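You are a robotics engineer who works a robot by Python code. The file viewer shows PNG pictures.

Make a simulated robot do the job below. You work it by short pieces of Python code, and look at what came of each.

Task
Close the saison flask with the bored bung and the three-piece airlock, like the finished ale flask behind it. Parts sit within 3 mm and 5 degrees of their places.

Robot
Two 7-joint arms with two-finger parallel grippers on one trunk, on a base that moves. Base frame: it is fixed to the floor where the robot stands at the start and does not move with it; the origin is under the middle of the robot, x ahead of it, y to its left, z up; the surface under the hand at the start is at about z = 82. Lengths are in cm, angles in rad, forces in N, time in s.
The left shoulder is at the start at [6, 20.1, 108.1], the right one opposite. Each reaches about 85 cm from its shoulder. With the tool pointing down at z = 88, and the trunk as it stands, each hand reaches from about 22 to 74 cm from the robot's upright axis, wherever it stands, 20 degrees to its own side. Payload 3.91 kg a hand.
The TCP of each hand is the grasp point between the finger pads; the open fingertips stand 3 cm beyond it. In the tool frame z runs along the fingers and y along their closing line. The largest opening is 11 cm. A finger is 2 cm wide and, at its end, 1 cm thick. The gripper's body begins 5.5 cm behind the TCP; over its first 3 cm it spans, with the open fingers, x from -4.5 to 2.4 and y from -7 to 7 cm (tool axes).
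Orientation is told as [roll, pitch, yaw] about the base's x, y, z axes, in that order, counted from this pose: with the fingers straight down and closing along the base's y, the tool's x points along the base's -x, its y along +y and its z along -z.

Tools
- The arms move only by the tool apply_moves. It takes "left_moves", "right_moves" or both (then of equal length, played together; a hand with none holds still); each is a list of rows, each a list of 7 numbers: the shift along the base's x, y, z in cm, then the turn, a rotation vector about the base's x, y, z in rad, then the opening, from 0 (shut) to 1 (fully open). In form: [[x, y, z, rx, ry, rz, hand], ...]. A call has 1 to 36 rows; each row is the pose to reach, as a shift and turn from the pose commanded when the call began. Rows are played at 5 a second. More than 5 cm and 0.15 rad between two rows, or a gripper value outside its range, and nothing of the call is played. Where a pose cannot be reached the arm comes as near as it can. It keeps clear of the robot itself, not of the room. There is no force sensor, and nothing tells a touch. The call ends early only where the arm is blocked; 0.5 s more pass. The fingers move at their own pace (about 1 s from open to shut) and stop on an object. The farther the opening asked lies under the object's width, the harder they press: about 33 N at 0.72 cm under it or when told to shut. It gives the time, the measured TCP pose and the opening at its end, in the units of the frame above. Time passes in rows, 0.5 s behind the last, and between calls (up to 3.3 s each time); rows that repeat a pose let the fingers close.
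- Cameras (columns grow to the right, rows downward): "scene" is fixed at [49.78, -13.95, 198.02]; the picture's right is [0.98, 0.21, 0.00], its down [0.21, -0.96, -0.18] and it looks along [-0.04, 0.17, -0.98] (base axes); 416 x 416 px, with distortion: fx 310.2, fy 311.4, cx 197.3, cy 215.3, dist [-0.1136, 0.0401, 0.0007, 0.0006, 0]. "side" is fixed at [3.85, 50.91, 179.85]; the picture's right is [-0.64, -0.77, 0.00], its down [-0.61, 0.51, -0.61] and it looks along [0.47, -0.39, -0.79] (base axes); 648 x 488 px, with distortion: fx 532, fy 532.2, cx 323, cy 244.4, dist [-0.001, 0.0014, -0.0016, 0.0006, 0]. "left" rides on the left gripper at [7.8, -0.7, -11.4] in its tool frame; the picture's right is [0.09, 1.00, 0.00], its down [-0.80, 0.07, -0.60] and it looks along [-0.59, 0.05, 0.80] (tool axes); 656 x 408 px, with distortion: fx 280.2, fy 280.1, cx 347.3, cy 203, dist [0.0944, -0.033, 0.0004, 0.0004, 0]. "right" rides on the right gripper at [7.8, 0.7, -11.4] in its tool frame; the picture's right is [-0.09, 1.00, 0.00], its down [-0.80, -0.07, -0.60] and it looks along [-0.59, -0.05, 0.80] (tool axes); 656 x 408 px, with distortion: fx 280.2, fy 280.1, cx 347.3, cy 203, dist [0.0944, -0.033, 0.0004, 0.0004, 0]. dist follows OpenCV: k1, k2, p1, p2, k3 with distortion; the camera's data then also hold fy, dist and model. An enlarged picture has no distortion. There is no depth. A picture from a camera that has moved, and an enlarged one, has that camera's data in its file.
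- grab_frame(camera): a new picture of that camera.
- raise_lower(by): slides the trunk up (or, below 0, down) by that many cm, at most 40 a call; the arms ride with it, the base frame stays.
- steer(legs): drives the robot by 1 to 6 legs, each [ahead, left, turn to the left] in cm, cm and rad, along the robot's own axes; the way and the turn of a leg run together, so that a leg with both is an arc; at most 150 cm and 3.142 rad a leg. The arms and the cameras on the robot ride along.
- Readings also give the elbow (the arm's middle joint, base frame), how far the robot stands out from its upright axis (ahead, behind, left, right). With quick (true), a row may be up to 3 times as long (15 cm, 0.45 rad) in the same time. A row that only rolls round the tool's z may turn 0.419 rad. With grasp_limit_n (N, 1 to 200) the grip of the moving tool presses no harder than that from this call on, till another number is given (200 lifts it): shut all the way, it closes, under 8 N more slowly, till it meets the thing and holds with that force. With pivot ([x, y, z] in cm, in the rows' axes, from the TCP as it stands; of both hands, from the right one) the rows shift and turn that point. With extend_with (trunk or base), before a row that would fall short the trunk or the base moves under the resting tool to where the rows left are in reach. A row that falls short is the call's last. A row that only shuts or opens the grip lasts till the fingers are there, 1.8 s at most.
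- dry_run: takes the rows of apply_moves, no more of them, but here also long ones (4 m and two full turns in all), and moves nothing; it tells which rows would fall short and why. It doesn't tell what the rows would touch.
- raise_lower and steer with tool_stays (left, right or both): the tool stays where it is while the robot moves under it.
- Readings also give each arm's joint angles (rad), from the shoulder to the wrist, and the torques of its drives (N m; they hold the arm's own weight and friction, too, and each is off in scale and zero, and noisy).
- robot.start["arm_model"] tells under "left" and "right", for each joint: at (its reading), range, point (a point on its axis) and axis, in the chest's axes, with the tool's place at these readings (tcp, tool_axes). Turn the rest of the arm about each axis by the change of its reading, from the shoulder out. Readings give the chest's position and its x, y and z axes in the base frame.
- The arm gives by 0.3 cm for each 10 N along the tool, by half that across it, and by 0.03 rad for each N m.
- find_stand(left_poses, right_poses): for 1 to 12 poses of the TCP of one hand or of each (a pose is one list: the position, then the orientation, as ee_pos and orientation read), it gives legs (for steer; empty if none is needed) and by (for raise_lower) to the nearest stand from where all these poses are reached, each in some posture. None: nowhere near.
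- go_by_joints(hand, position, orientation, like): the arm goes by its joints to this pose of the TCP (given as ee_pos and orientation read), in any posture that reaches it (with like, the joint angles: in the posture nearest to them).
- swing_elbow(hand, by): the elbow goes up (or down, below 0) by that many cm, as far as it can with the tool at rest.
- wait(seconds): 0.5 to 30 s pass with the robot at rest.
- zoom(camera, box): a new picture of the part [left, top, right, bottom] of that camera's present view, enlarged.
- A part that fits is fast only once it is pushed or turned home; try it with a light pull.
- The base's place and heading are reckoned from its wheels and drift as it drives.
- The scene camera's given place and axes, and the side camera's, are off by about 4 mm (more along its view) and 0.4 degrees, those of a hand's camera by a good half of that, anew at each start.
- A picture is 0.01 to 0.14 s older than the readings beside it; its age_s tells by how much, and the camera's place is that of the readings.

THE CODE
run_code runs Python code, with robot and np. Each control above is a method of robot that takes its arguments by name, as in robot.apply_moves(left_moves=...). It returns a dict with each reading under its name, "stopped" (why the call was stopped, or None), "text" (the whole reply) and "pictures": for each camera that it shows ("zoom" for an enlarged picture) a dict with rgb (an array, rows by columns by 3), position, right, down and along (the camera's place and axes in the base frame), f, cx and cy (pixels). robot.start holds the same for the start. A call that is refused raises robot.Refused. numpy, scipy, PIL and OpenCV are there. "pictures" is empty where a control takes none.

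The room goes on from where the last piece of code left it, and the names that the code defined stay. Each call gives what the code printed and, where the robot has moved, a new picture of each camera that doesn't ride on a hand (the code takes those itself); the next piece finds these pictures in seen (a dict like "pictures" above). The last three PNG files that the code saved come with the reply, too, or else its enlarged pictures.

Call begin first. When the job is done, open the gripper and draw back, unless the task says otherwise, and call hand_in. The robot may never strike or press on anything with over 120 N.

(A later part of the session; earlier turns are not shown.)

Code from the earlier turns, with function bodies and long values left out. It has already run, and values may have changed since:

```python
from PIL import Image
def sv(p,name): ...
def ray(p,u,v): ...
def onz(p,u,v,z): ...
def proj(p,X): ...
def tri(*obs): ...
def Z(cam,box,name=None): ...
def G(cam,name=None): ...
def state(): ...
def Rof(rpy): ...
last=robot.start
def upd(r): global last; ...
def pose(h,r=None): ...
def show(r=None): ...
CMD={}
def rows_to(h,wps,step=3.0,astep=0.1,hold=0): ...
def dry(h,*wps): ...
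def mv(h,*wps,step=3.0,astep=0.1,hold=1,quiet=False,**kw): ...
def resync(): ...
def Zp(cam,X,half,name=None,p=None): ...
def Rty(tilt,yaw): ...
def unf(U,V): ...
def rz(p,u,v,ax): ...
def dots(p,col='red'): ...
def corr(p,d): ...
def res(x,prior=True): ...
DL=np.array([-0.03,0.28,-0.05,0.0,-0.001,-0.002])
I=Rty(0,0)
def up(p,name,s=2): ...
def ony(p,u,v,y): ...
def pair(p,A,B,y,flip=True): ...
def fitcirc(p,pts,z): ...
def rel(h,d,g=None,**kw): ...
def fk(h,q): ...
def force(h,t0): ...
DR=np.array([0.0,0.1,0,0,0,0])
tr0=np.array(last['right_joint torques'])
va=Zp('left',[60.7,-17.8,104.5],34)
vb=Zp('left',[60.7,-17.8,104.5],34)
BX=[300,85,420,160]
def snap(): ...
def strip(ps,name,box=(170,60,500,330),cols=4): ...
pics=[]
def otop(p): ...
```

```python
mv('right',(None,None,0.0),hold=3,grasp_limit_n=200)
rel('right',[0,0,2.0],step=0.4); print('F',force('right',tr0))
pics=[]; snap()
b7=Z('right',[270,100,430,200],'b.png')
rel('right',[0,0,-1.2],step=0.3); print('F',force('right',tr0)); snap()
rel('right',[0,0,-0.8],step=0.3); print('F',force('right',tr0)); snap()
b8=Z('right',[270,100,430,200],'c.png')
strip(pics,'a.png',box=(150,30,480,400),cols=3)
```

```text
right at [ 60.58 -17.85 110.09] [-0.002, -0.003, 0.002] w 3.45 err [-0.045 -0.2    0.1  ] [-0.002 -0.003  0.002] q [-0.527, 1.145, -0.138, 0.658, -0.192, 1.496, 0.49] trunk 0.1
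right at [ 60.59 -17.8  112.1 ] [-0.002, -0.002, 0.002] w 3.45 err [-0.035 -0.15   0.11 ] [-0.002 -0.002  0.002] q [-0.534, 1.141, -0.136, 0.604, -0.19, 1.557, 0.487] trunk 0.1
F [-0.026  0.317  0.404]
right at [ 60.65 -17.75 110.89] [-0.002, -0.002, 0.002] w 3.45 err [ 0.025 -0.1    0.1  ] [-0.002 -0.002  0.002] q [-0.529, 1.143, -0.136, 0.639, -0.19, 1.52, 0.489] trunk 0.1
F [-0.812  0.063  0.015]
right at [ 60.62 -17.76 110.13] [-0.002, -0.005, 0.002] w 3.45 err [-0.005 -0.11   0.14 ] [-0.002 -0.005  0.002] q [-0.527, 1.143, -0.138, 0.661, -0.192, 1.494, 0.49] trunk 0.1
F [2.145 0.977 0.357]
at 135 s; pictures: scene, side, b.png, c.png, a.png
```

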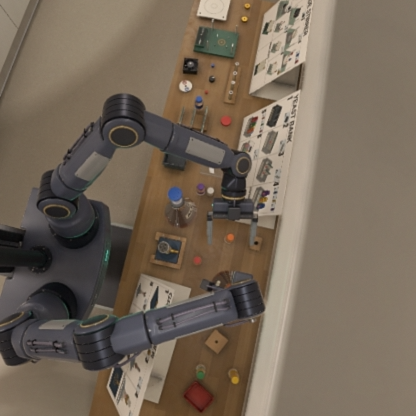

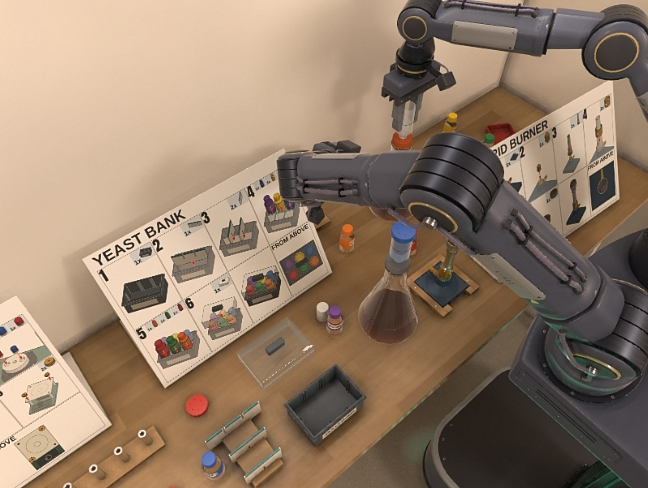

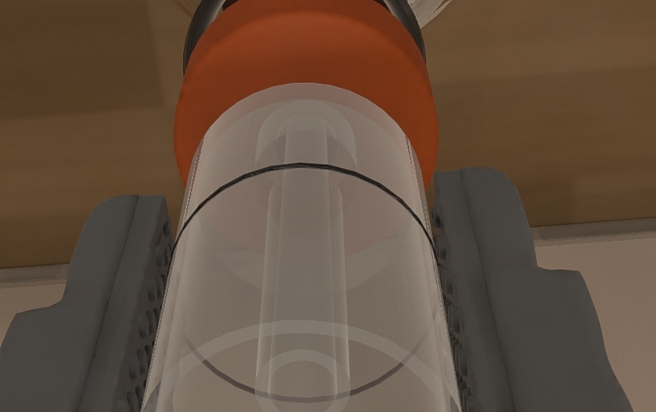

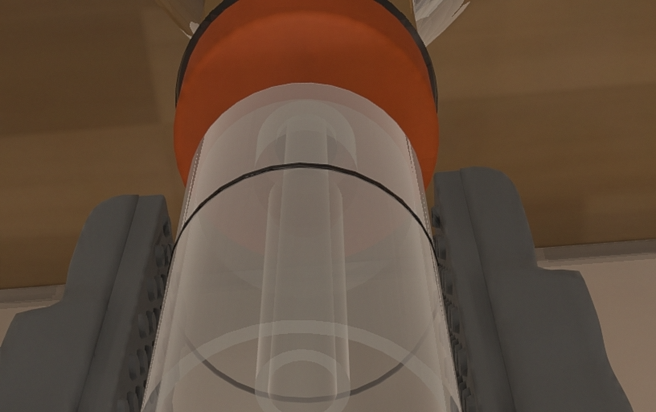

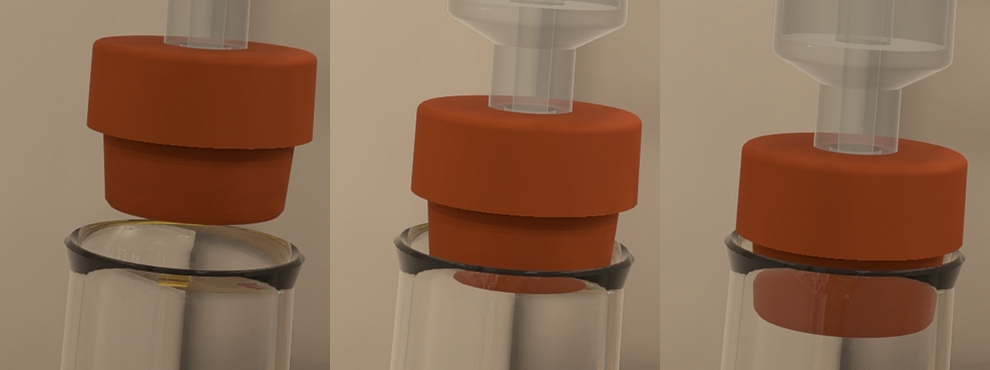

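```python
z0=None
for i in range(8):
    rel('right',[0.01,0,-0.3],quiet=True); F=force('right',tr0); print(last['right_ee_pos'],'F',F)
    if i==1: z0=last['right_ee_pos'][2]
    if F[2]>24 or (z0 and last['right_ee_pos'][2]<z0-0.25): break
upd(robot.wait(seconds=1))
over=last['right_ee_pos'][2]-CMD['right'][0][2]
pics=[]
rel('right',[-0.05,0,over-0.35],step=0.25); print('F',force('right',tr0)); snap()
for i in range(7):
    rel('right',[0,0,0.1],quiet=True); F=force('right',tr0); p=snap(); print(i,last['right_ee_pos'],'F',F,otop(p))
    if F[2]<-2.5 or otop(pics[0])[0]-otop(p)[0]>9: break
strip(pics,'a.png',box=(150,100,480,400))
```

```text
[60.72, -17.87, 109.87] F [2.041 0.231 1.206]
[60.7, -17.87, 109.86] F [ 1.349 -0.226  6.193]
[60.71, -17.86, 109.86] F [-0.523 -1.192 11.338]
[60.71, -17.86, 109.85] F [-0.88  -1.425 15.232]
[60.7, -17.87, 109.85] F [-0.566 -1.273 19.757]
[60.7, -17.87, 109.85] F [ 0.337 -0.498 23.689]
[60.64, -18.01, 109.72] F [ 0.937 -0.409 26.891]
right at [ 60.69 -17.99 109.74] [-0.003, -0.006, -0.003] w 3.44 err [ 0.045 -0.34   0.37 ] [-0.003 -0.006 -0.003] q [-0.527, 1.145, -0.14, 0.667, -0.194, 1.485, 0.494] trunk 0.1
F [ 2.511 -0.274  4.029]
0 [60.69, -17.98, 109.74] F [ 1.926 -0.154  2.599] (np.int64(187), np.int64(224), np.int64(451))
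1 [60.69, -17.96, 109.74] F [ 2.312 -1.023  1.719] (np.int64(189), np.int64(224), np.int64(451))
2 [60.68, -17.96, 109.74] F [ 2.294 -1.229  1.775] (np.int64(190), np.int64(225), np.int64(451))
3 [60.69, -17.97, 109.74] F [ 2.571  0.303 -0.668] (np.int64(183), np.int64(225), np.int64(452))
4 [60.62, -17.82, 110.08] F [ 1.296  0.088 -0.664] (np.int64(178), np.int64(226), np.int64(453))
5 [60.62, -17.83, 110.08] F [ 0.631  0.063 -0.162] (np.int64(177), np.int64(226), np.int64(453))
at 147 s; pictures: scene, side, a.png
```

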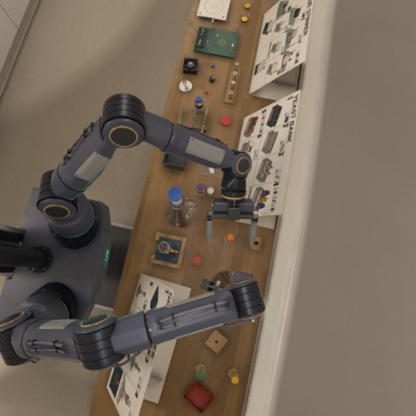

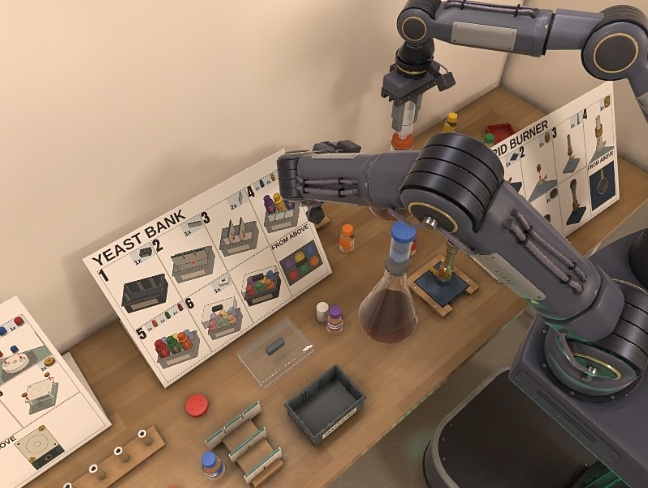

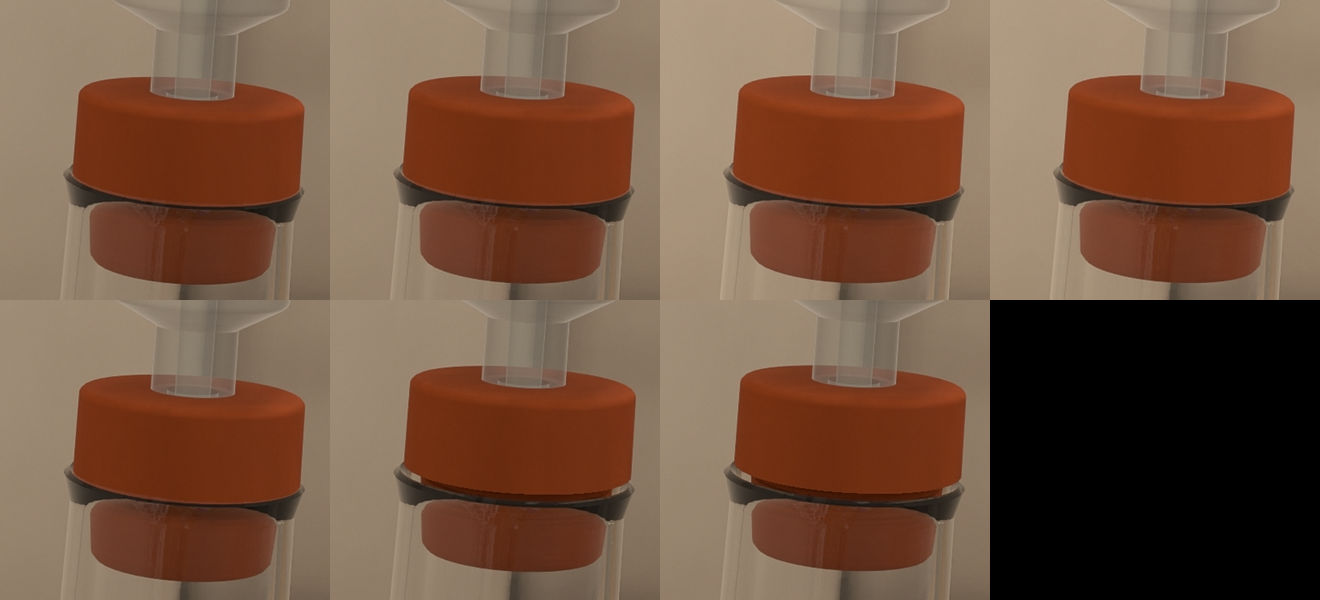

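```python
rel('right',[0.04,0,-0.55],step=0.2); print('F',force('right',tr0))
mv('right',(None,None,0.6),hold=3)
rel('right',[0,0,6.0],step=1.0)
v3=Zp('left',[60.7,-17.8,106],60); up(v3,'b.png')
b9=Zp('right',[60.7,-17.8,108],50,'c.png')
RS=Rty(1.27,1.5)
tz=RS.apply([0,0,-1]); print(tz)
print(dry('right',([60,-32,118],I,1),([59,-35,115],Rty(0.6,1.4),1),([60,-29,106.5],RS,0.7),([60.6,-19,103.6],RS,0.7)))
```

```text
right at [ 60.57 -17.71 109.77] [0.001, -0.007, 0.002] w 3.44 err [-0.115 -0.06   0.35 ] [ 0.001 -0.007  0.002] q [-0.525, 1.145, -0.138, 0.668, -0.192, 1.482, 0.49] trunk 0.1
F [ 0.728 -0.058  4.568]
right at [ 60.7  -17.83 109.44] [-0.004, 0.002, 0.0] w 6.66 err [ 0.015 -0.18   0.02 ] [-0.004  0.002  0.   ] q [-0.524, 1.152, -0.138, 0.661, -0.19, 1.492, 0.49] trunk 0.1
right at [ 60.62 -17.82 115.53] [-0.004, 0.002, 0.0] w 6.66 err [-0.065 -0.17   0.11 ] [-0.004  0.002  0.   ] q [-0.543, 1.161, -0.136, 0.463, -0.188, 1.686, 0.473] trunk 0.1
[ 0.068  0.953 -0.296]
every row is in reach
at 151 s; pictures: scene, side, b.png, c.png
```

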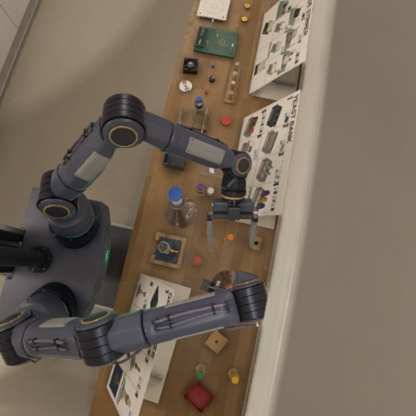

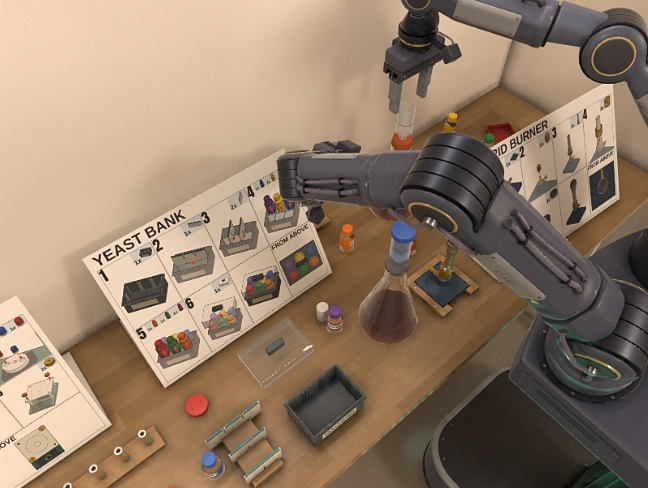

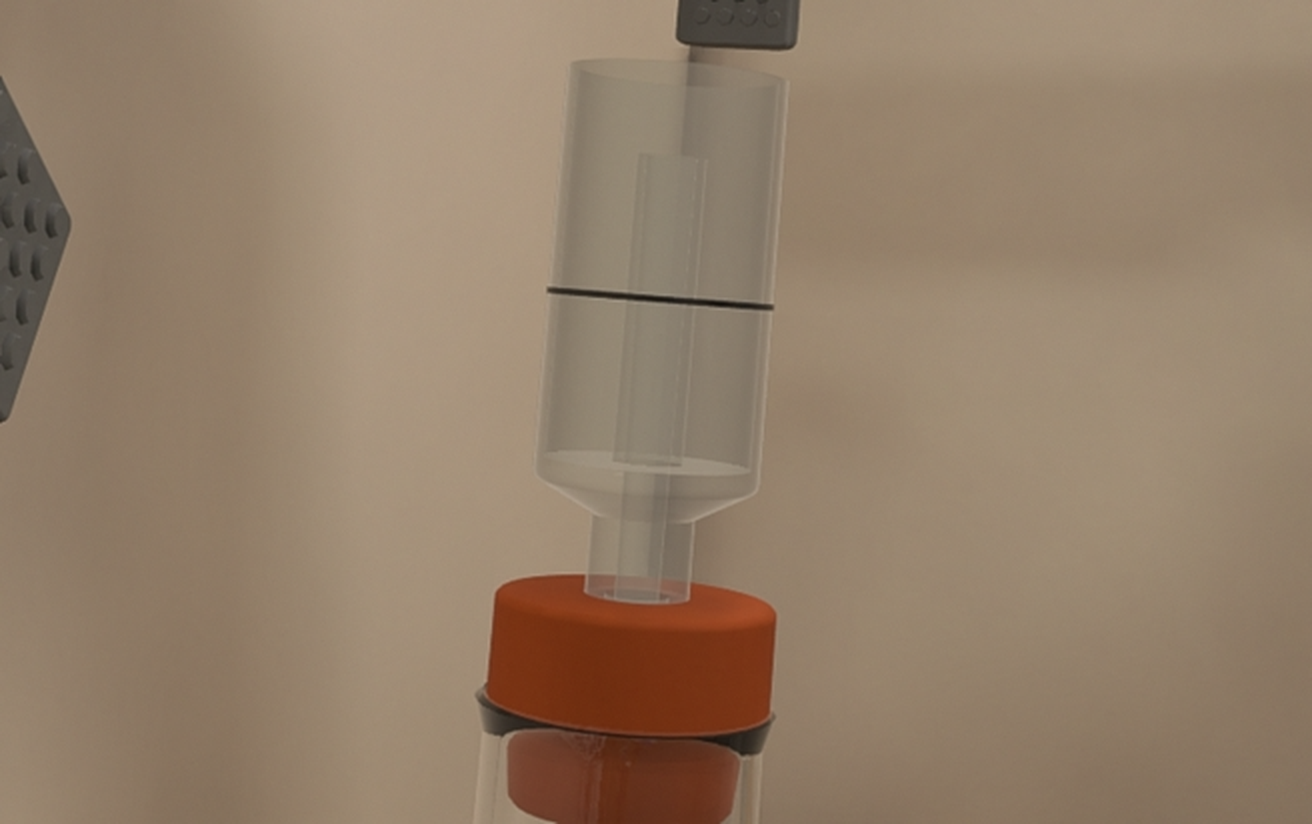

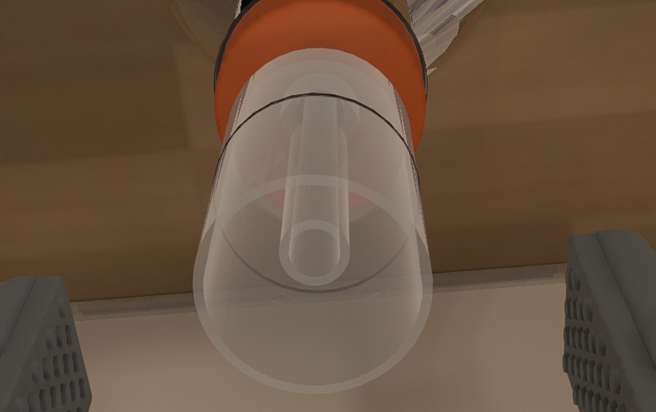

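```python
mv('right',([60.5,-19,117],I,0.7),([59,-32,118],I,0.7),([59,-33,115],Rty(0.6,1.4),0.7),astep=0.11)
mv('right',([60,-29,107],RS,0.7),step=2); print(last['right_elbow'],last['stands out'])
mv('right',([60.2,-24,105],RS,0.7),step=1.5,hold=2); print(last['right_elbow'],last['stands out'])
hr=G('right','a.png')
v4=Zp('right',[60.65,-17.85,103],60,p=hr); up(v4,'b.png')
```

```text
right at [ 58.96 -33.05 115.03] [0.003, -0.6, 1.396] w 7.75 err [-0.04 -0.05  0.03] [ 0.     0.002 -0.002] q [0.124, 0.689, 0.356, 1.203, 0.003, 1.147, -1.276] trunk 0.1
right at [ 60.01 -29.19 107.12] [0.009, -1.269, 1.49] w 7.75 err [ 0.01 -0.19  0.12] [-0.001  0.003 -0.001] q [0.501, 1.065, 0.709, 1.262, 0.38, 0.988, -1.834] trunk 0.1
[32.4, -61.49, 124.91] [65.2, 28.7, 43.3, 47.0]
right at [ 60.02 -24.12 105.17] [0.013, -1.267, 1.488] w 7.75 err [-0.18 -0.12  0.17] [-0.003  0.004  0.   ] q [0.428, 1.134, 0.709, 1.276, 0.379, 0.873, -1.843] trunk 0.1
[33.93, -59.0, 123.77] [65.3, 28.7, 43.3, 45.1]
at 160 s; pictures: scene, side, a.png, b.png
```

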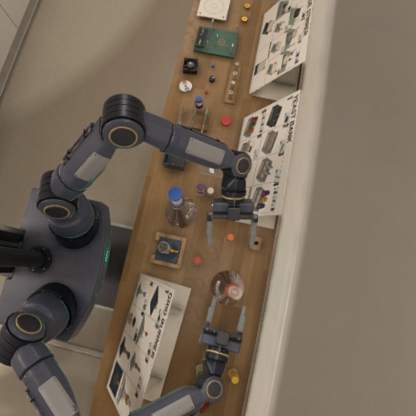

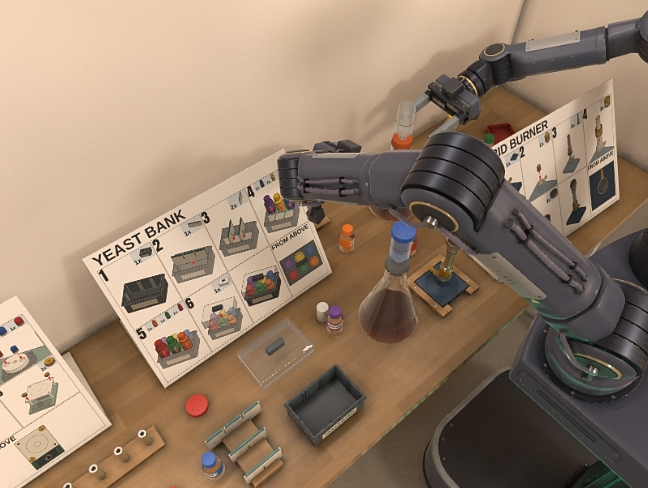

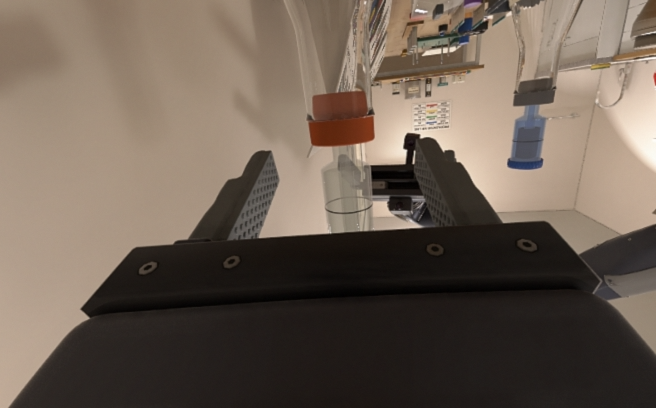

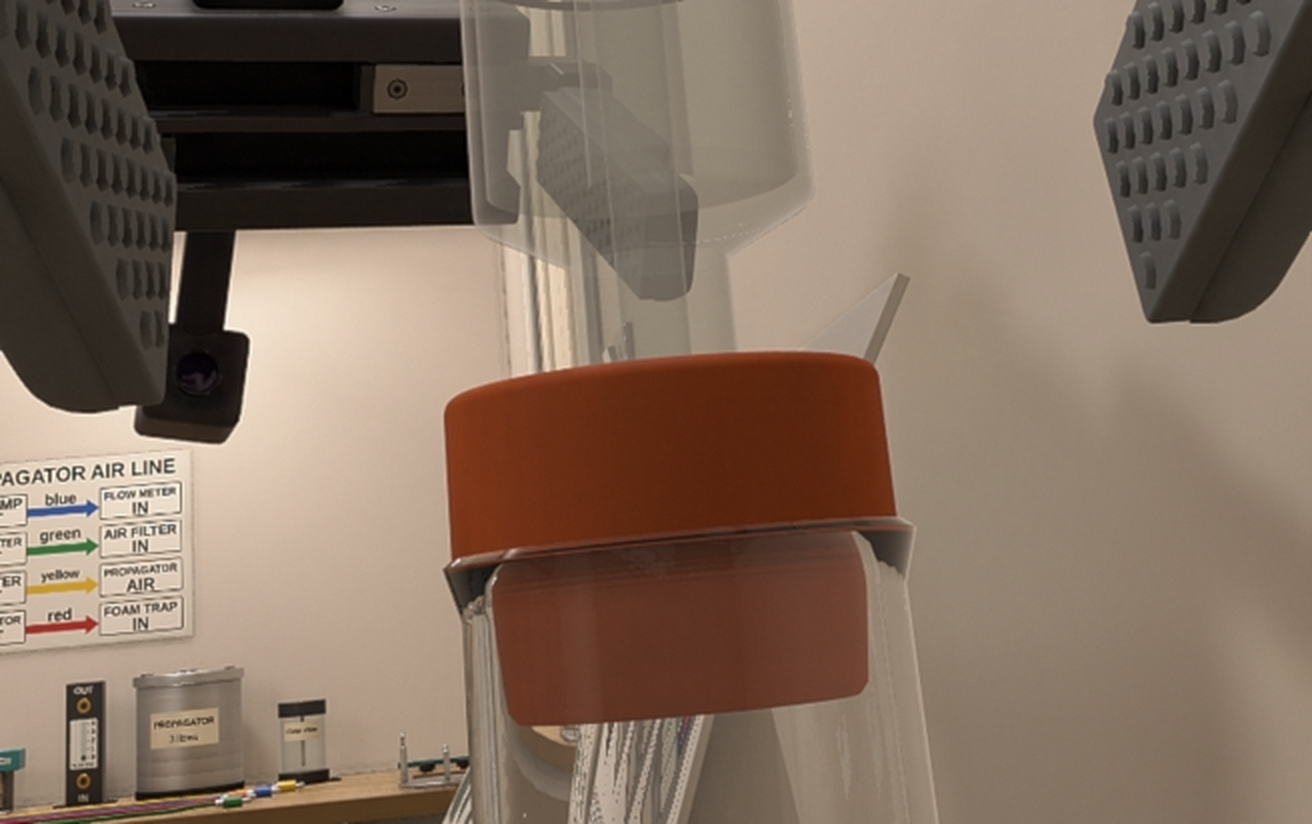

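```python
v4c=corr(v4,DR)
print('rim',pair(v4c,(444,571),(914,527),-17.85)); print('fl',pair(v4c,(446,410),(878,366),-17.85))
mv('right',([60.6,-19.1,103.75],RS,0.6),step=1.0,hold=2); print(last['right_elbow'],last['stands out'])
v4=Z('right',[260,110,440,222]); up(v4,'b.png',1)
v5=Zp('left',[60.7,-17.8,103.5],45); up(v5,'c.png',2)
```

```text
rim x 60.81 z 101.80 r 2.32 tilt 0.006
fl x 60.79 z 103.36 r 2.19 tilt 0.024
right at [ 60.56 -19.11 103.83] [0.015, -1.268, 1.484] w 6.65 err [-0.04 -0.01  0.08] [-0.002  0.005 -0.002] q [0.337, 1.208, 0.707, 1.239, 0.377, 0.794, -1.833] trunk 0.1
[36.06, -56.23, 122.28] [65.7, 28.7, 43.3, 42.2]
at 161 s; pictures: scene, side, b.png, c.png
```

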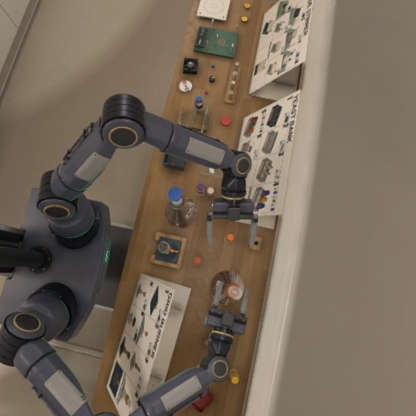

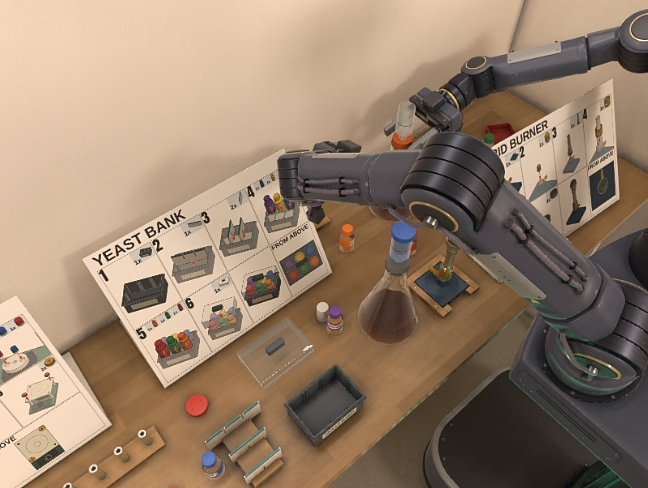

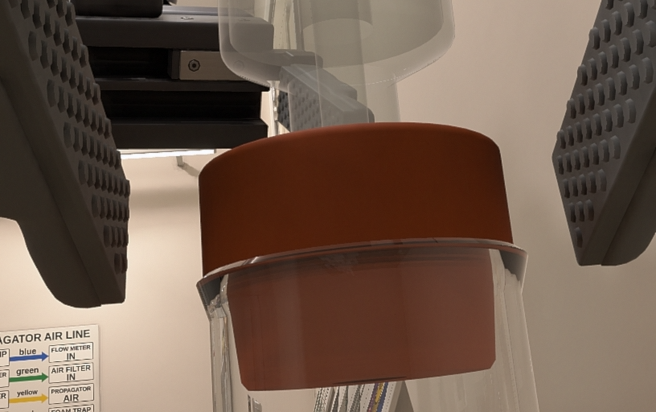

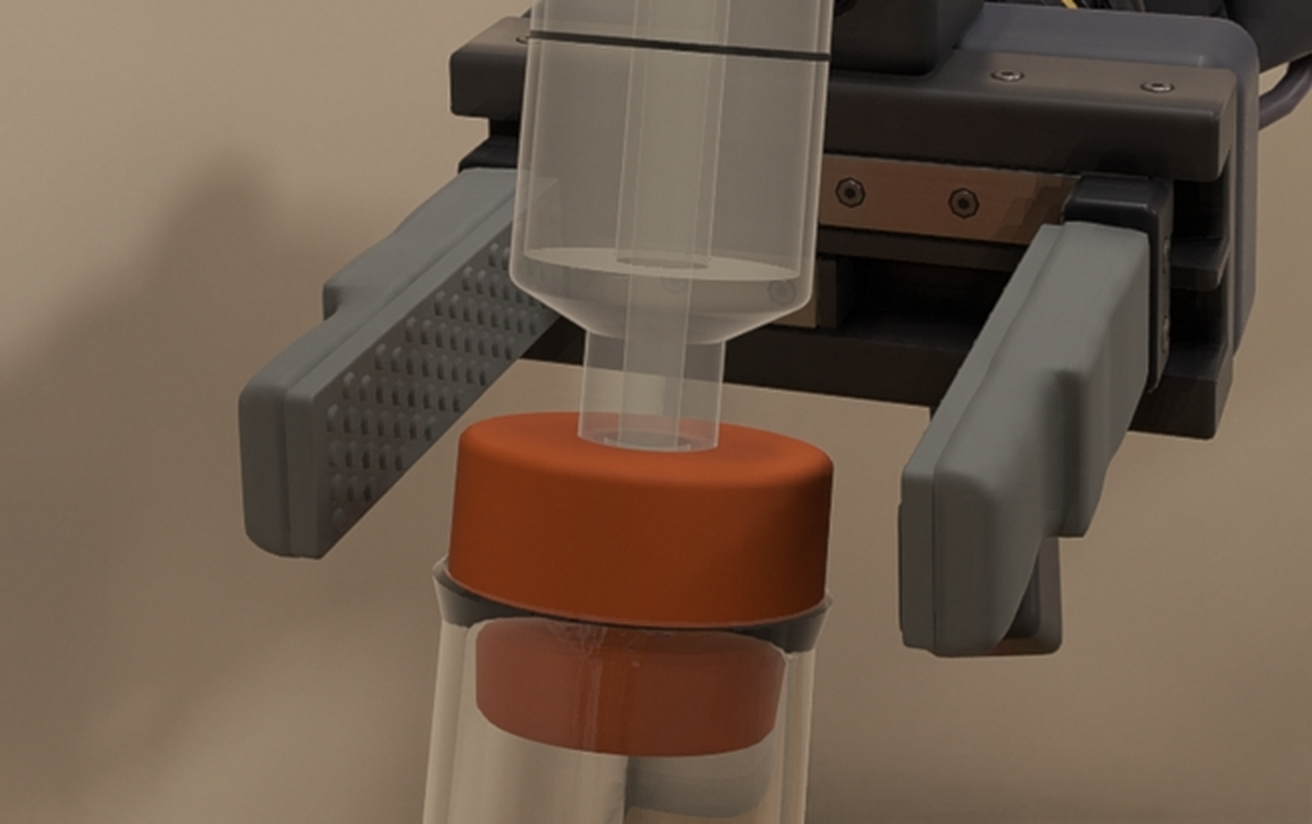

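```python
rel('right',[0.12,0,0.12],g=0.45)
tr1=np.array(last['right_joint torques'])
mv('right',(None,None,0.0),hold=4); print('F',force('right',tr1))
pics=[]; snap()
for i in range(7):
    rel('right',[0,0,-0.25],quiet=True); F=force('right',tr1); snap(); print(last['right_ee_pos'],last['right_orientation'],last['right_gripper_width'],'F',F)
    if F[2]>17 or last['right_ee_pos'][2]<103.45: break
strip(pics,'a.png',box=(150,60,510,400))
```

```text
right at [ 60.69 -19.2  103.89] [-0.012, -1.268, 1.509] w 4.95 err [-0.03 -0.1   0.02] [-0.002 -0.003 -0.002] q [0.337, 1.208, 0.71, 1.234, 0.375, 0.796, -1.838] trunk 0.1
right at [ 60.66 -19.15 103.92] [0.009, -1.266, 1.493] w 4.18 err [-0.06 -0.05  0.05] [-0.004  0.003  0.002] q [0.333, 1.206, 0.707, 1.232, 0.375, 0.799, -1.829] trunk 0.1
F [-1.827 -1.352 -0.223]
[60.65, -19.15, 103.9] [-0.003, -1.269, 1.504] 4.18 F [-2.274 -0.001  5.301]
[60.65, -19.15, 103.89] [-0.005, -1.271, 1.507] 4.18 F [-2.121  0.267  9.458]
[60.72, -19.23, 103.98] [-0.002, -1.275, 1.504] 4.18 F [-2.991 -0.254 13.541]
[60.73, -19.23, 103.96] [0.001, -1.283, 1.505] 4.18 F [-5.01  -0.706 19.018]
at 166 s; pictures: scene, side, a.png
```

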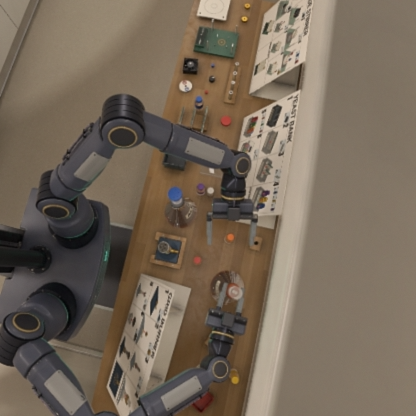

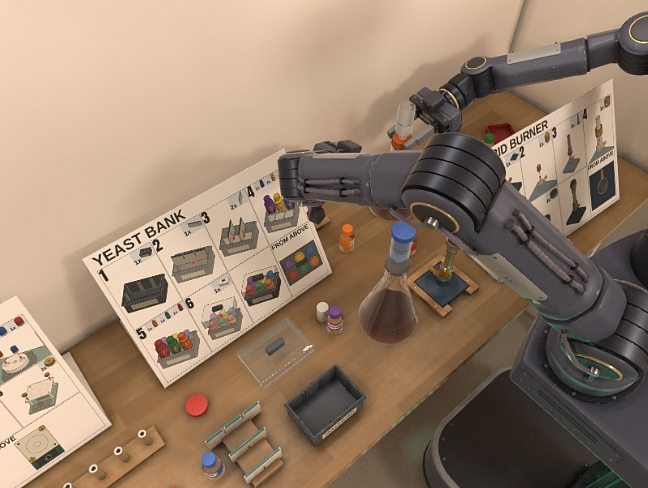

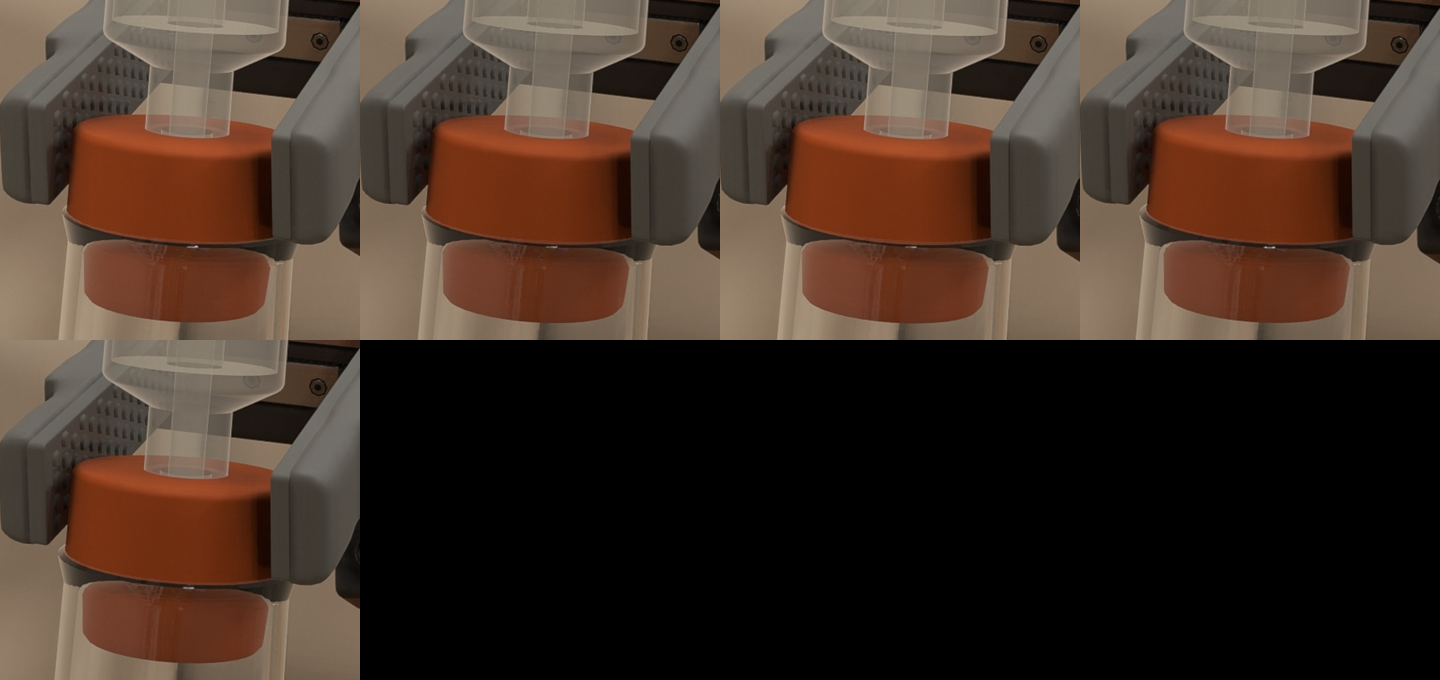

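```python
def obot(p):
    im=p['rgb'].astype(float)[::-1,::-1][300:400,300:370]; m=(im[...,0]>1.55*im[...,1])
    return 300+np.nonzero(m.mean(1)>0.5)[0].max()
pics=[]
rel('right',[0,0,0.85],step=0.2); print('F',force('right',tr1)); snap(); print(obot(pics[0]))
for i in range(7):
    rel('right',[0,0,0.08],quiet=True); F=force('right',tr1); p=snap(); print(i,last['right_ee_pos'],'F',F,obot(p))
    if F[2]<-3.5 or obot(pics[0])-obot(p)>9: break
strip(pics,'a.png',box=(150,60,510,400))
```

```text
right at [ 60.76 -19.14 103.91] [0.008, -1.275, 1.496] w 4.18 err [ 0.04 -0.04  0.19] [0.005 0.002 0.004] q [0.337, 1.213, 0.71, 1.223, 0.374, 0.808, -1.833] trunk 0.1
F [-3.305  0.176  2.724]
381
0 [60.78, -19.18, 103.91] F [-3.671 -0.541  2.102] 379
1 [60.73, -19.16, 103.9] F [-3.937 -1.255  1.758] 381
2 [60.75, -19.15, 103.91] F [-1.293 -0.421 -2.985] 380
3 [60.65, -19.24, 104.03] F [-0.426 -0.974 -6.772] 377
at 171 s; pictures: scene, side, a.png
```

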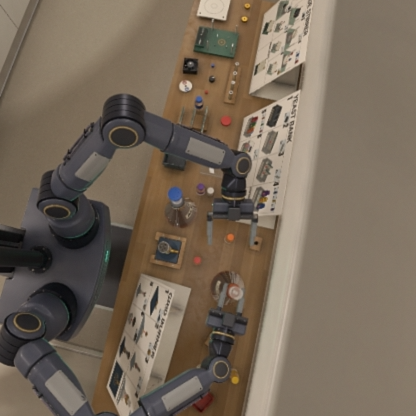

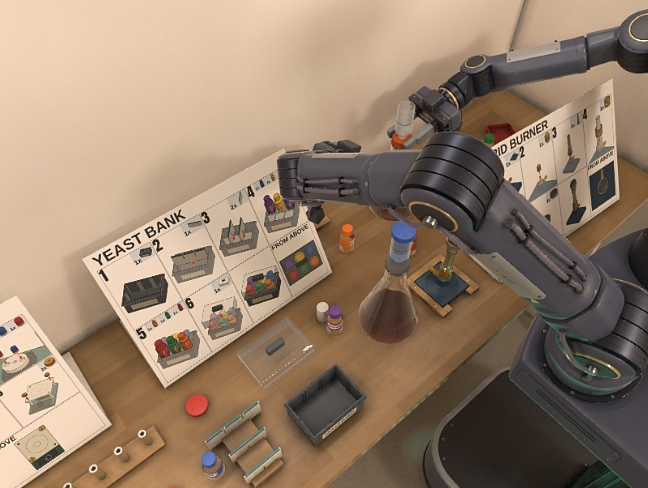

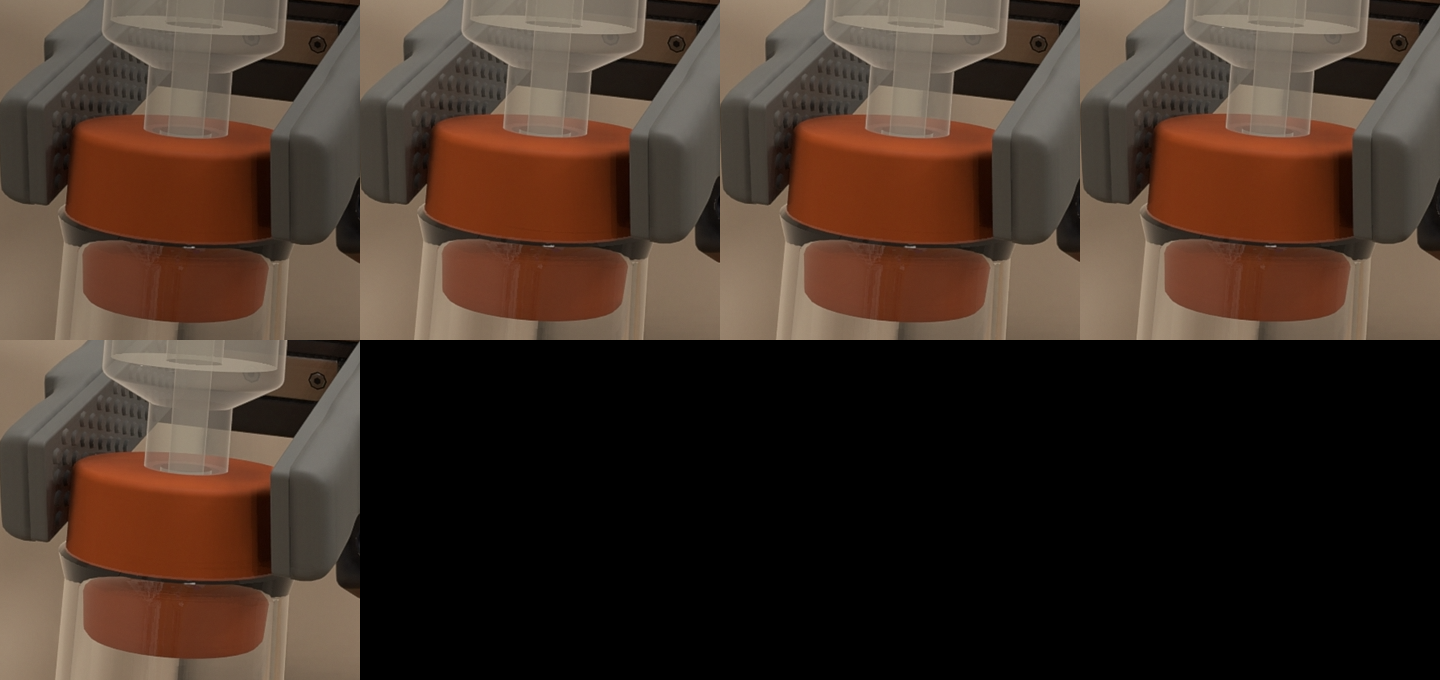

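```python
rel('right',[0,0,-0.35],step=0.12); print('F',force('right',tr1))
rel('right',[0,0,-0.6],step=0.2); print('F',force('right',tr1))
rel('right',[0.0,0,0.7],step=0.2); print('F',force('right',tr1))
mv('right',(None,None,0.7),hold=3)
mv('right',([60.2,-25,105.3],RS,0.7),step=1.2)
mv('right',([59.5,-31,110],Rty(1.1,1.5),1),step=2); print(last['right_elbow'],last['stands out'])
v3=Zp('left',[60.7,-17.8,106],60); up(v3,'b.png')
hr=G('right','a.png')
```

```text
right at [ 60.62 -19.3  103.94] [-0.001, -1.271, 1.505] w 4.18 err [-0.1  -0.2   0.25] [ 0.001 -0.     0.004] q [0.339, 1.213, 0.712, 1.227, 0.372, 0.806, -1.834] trunk 0.1
F [-1.199 -1.66   2.668]
right at [ 60.62 -19.3  103.93] [-0.001, -1.286, 1.503] w 4.18 err [-0.1  -0.2   0.84] [ 0.016 -0.001  0.002] q [0.342, 1.222, 0.716, 1.22, 0.375, 0.81, -1.841] trunk 0.1
F [-1.105 -2.75  14.734]
right at [ 60.7  -19.18 104.05] [-0.001, -1.278, 1.502] w 4.18 err [-0.02 -0.08  0.26] [ 0.008 -0.001  0.001] q [0.34, 1.216, 0.716, 1.225, 0.374, 0.808, -1.838] trunk 0.1
F [-1.65  -2.943  3.078]
right at [ 60.64 -19.18 103.75] [-0.006, -1.269, 1.509] w 7.68 err [-0.08 -0.08 -0.04] [-0.001 -0.002  0.003] q [0.335, 1.213, 0.71, 1.225, 0.368, 0.803, -1.834] trunk 0.1
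right at [ 60.22 -25.17 105.39] [-0.006, -1.269, 1.509] w 7.68 err [ 0.02 -0.17  0.09] [-0.001 -0.002  0.003] q [0.445, 1.133, 0.719, 1.264, 0.361, 0.901, -1.84] trunk 0.1
right at [ 59.76 -31.16 110.04] [0.003, -1.103, 1.498] w 10.98 err [ 0.26 -0.16  0.04] [0.003 0.001 0.001] q [0.449, 0.925, 0.648, 1.262, 0.293, 1.031, -1.695] trunk 0.1
[30.48, -60.42, 129.69] [66.4, 28.7, 43.3, 46.0]
at 179 s; pictures: scene, side, b.png, a.png
```

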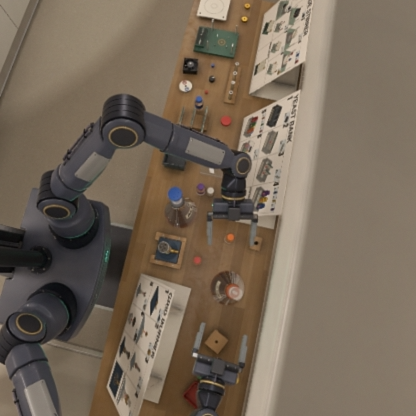

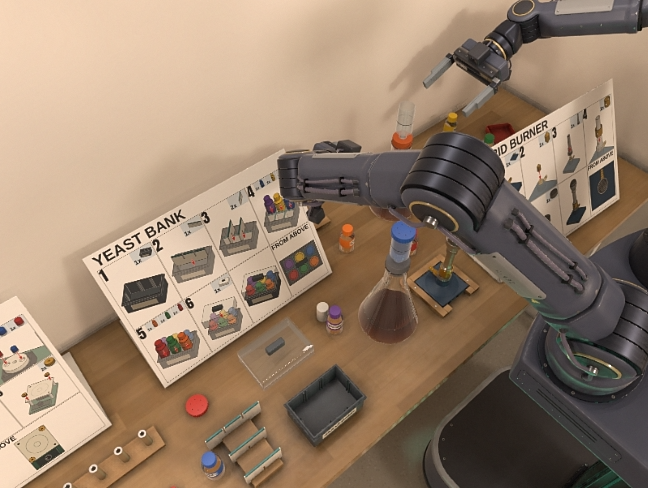

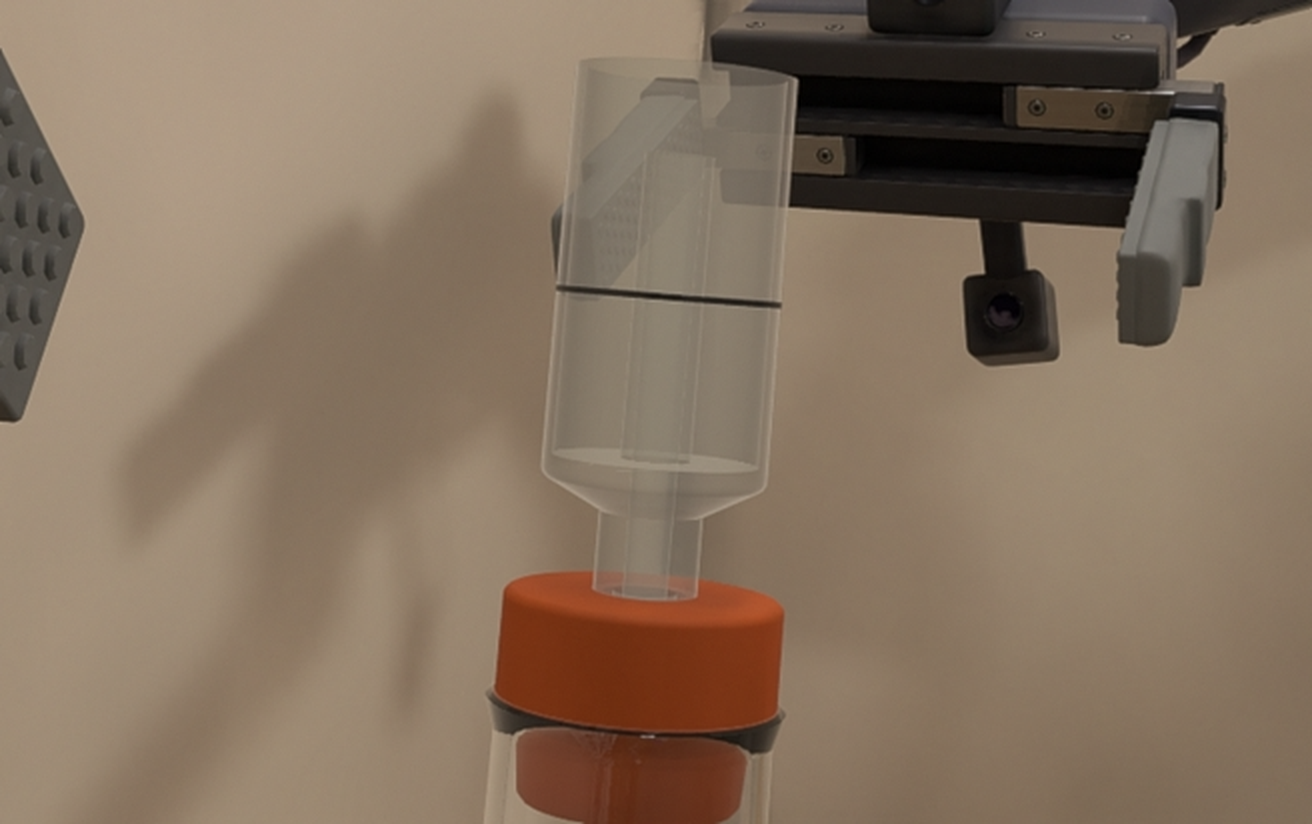

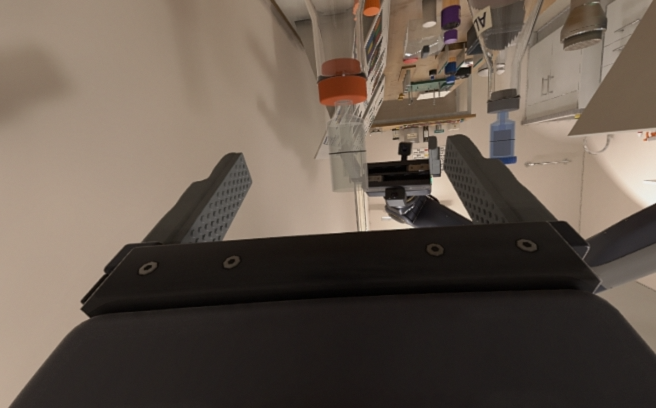

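```python
mv('right',([58,-36,116],Rty(0.8,1.45),1),([52,-40,123],Rty(0.4,1.2),1)); print(last['right_elbow'],last['stands out'])
mv('left',([55,0,118],Rty(0.5,-1.1),1),([47,0,122],I,0.55),astep=0.11); print(last['left_elbow'])
r=upd(robot.steer(legs=[[0,20,0]])); resync(); show()
hl=G('left','a.png')
```

```text
right at [ 52.06 -40.07 123.09] [0.001, -0.403, 1.196] w 10.98 err [ 0.06 -0.07  0.09] [ 0.003 -0.    -0.004] q [0.143, 0.374, 0.356, 1.337, -0.134, 1.302, -1.014] trunk 0.1
[18.33, -54.56, 143.47] [63.3, 28.7, 43.3, 39.7]
left at [ 47.08   0.05 122.  ] [0.003, 0.0, -0.002] w 6.08 err [0.08 0.05 0.  ] [ 0.003 -0.    -0.002] q [-0.599, 0.358, -0.56, 1.415, -0.166, 1.442, 0.084] trunk 0.1
[15.63, 2.32, 146.53]
left [46.93, 20.52, 121.86] [0.002, 0.001, 0.003] w 6.08 q [-0.599, 0.358, -0.56, 1.415, -0.166, 1.442, 0.084] elbow [16.01, 23.14, 146.5]
right [52.13, -19.53, 123.07] [-0.001, -0.401, 1.198] w 10.98 q [0.143, 0.375, 0.356, 1.337, -0.134, 1.304, -1.014] elbow [18.64, -34.45, 143.73]
base [0.29, -2.02, 0.006] trunk [-58.9, 0.1] t 187.9
at 188 s; pictures: scene, side, a.png
```

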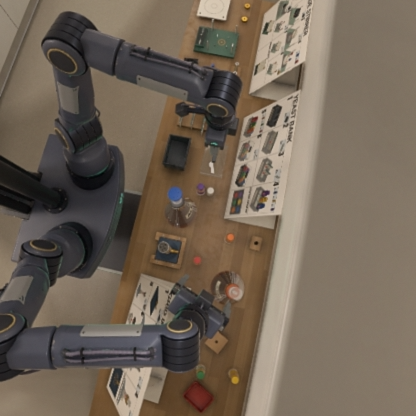

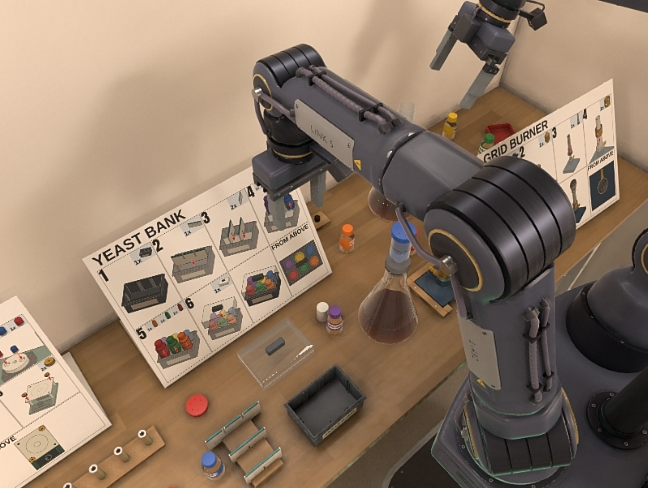

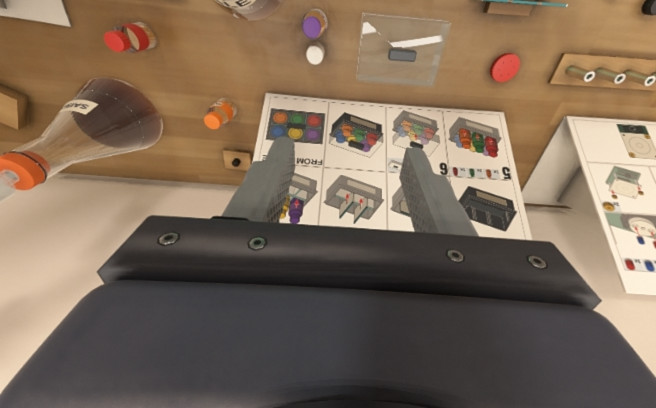

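```python
mv('left',([47.5,23,110],I,0.5),([47.5,23,98],I,0.5),step=2.5,hold=2); print(last['left_elbow'])
e1=Zp('left',[47.4,15.2,85],36,'a.png')
mv('left',([47.5,15.3,96],I,0.45),step=2,hold=2); print(last['left_elbow'])
hl=G('left','c.png')
e2=Zp('left',[47.4,15.2,85],36,'b.png')
```

```text
left at [47.4  23.13 98.19] [0.003, 0.004, 0.002] w 5.44 err [-0.1   0.13  0.19] [0.003 0.004 0.002] q [-0.3, 0.665, -0.503, 1.752, -0.072, 0.752, -0.054] trunk 0.1
[25.99, 21.79, 141.47]
left at [47.44 15.26 96.14] [0.006, -0.004, 0.001] w 4.97 err [-0.06 -0.04  0.14] [ 0.006 -0.004  0.001] q [-0.456, 0.775, -0.494, 1.77, -0.026, 0.686, 0.101] trunk 0.1
[27.32, 17.24, 140.85]
at 192 s; pictures: scene, side, a.png, c.png, b.png
```

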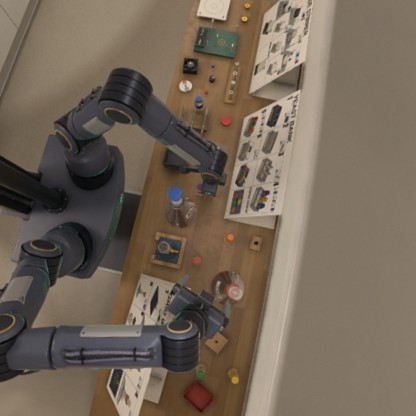

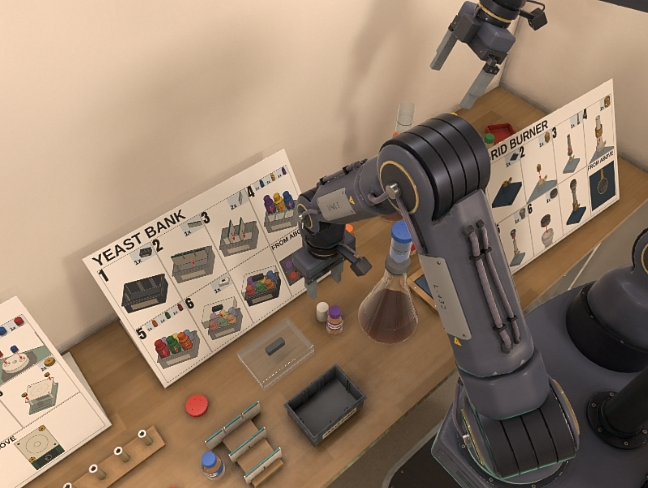

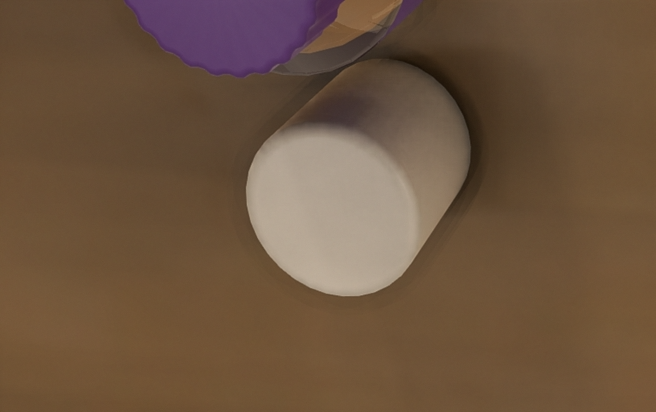

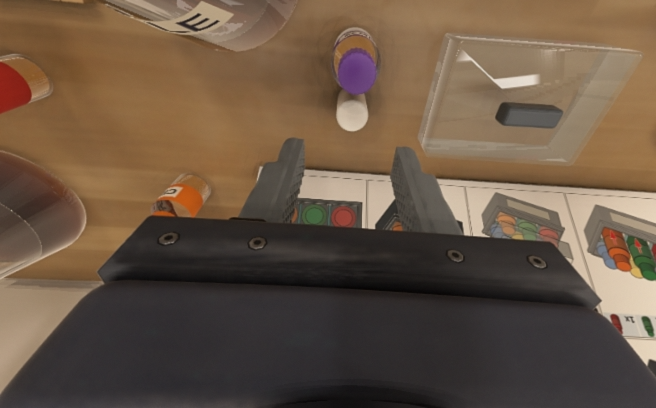

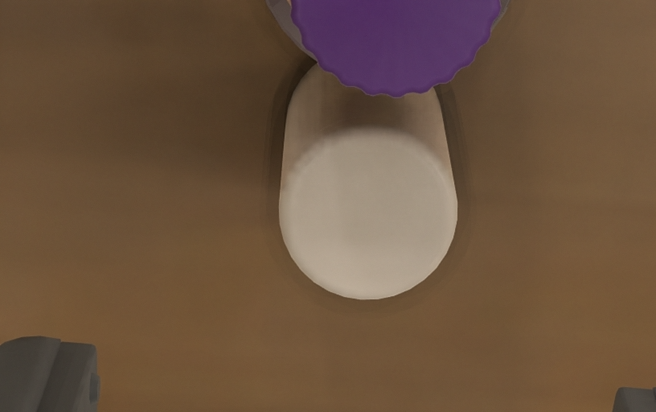

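```python
e1c,e2c=corr(e1,DL),corr(e2,DL)
print(tri((e1c,333,209),(e2c,368,212)))
print(fitcirc(e2c,[(279,208),(457,208),(368,300),(305,274),(431,273)],85.85))
print(fitcirc(e1c,[(246,195),(350,296),(275,262),(398,278),(256,155)],85.85))
print('bottom',fitcirc(e1c,[(470,150),(385,59),(440,78),(460,187)],82.0))
print('cap',fitcirc(e2c,[(291,5),(400,96),(495,22),(325,70),(465,68)],89.2))
```

```text
(array([47.212, 15.633, 86.524]), [0.02, 0.02])
(array([47.47 , 15.675,  1.229]), np.float64(0.005570111614236817))
(array([47.48 , 15.446,  1.236]), np.float64(0.001544337129196549))
bottom (array([47.4  , 15.537,  1.186]), np.float64(0.025799024286379035))
cap (array([43.787, 15.543,  1.146]), np.float64(0.004695888120821445))
at 192 s; pictures: none, as the robot has not moved
```

```python
mv('left',([47.5,15.57,92],I,0.4),([47.5,15.57,87.8],I,0.4),step=1.2,hold=2); print(last['left_elbow'])
e3=Z('left',[270,105,430,205],'a.png')
Z('side',[280,270,380,345],'b.png')
```

```text
left at [47.49 15.57 87.93] [-0.002, -0.003, 0.001] w 4.36 err [-0.01  0.    0.13] [-0.002 -0.003  0.001] q [-0.333, 0.956, -0.431, 1.752, 0.003, 0.499, 0.065] trunk 0.1
[32.3, 16.5, 135.8]
at 194 s; pictures: scene, side, a.png, b.png
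```

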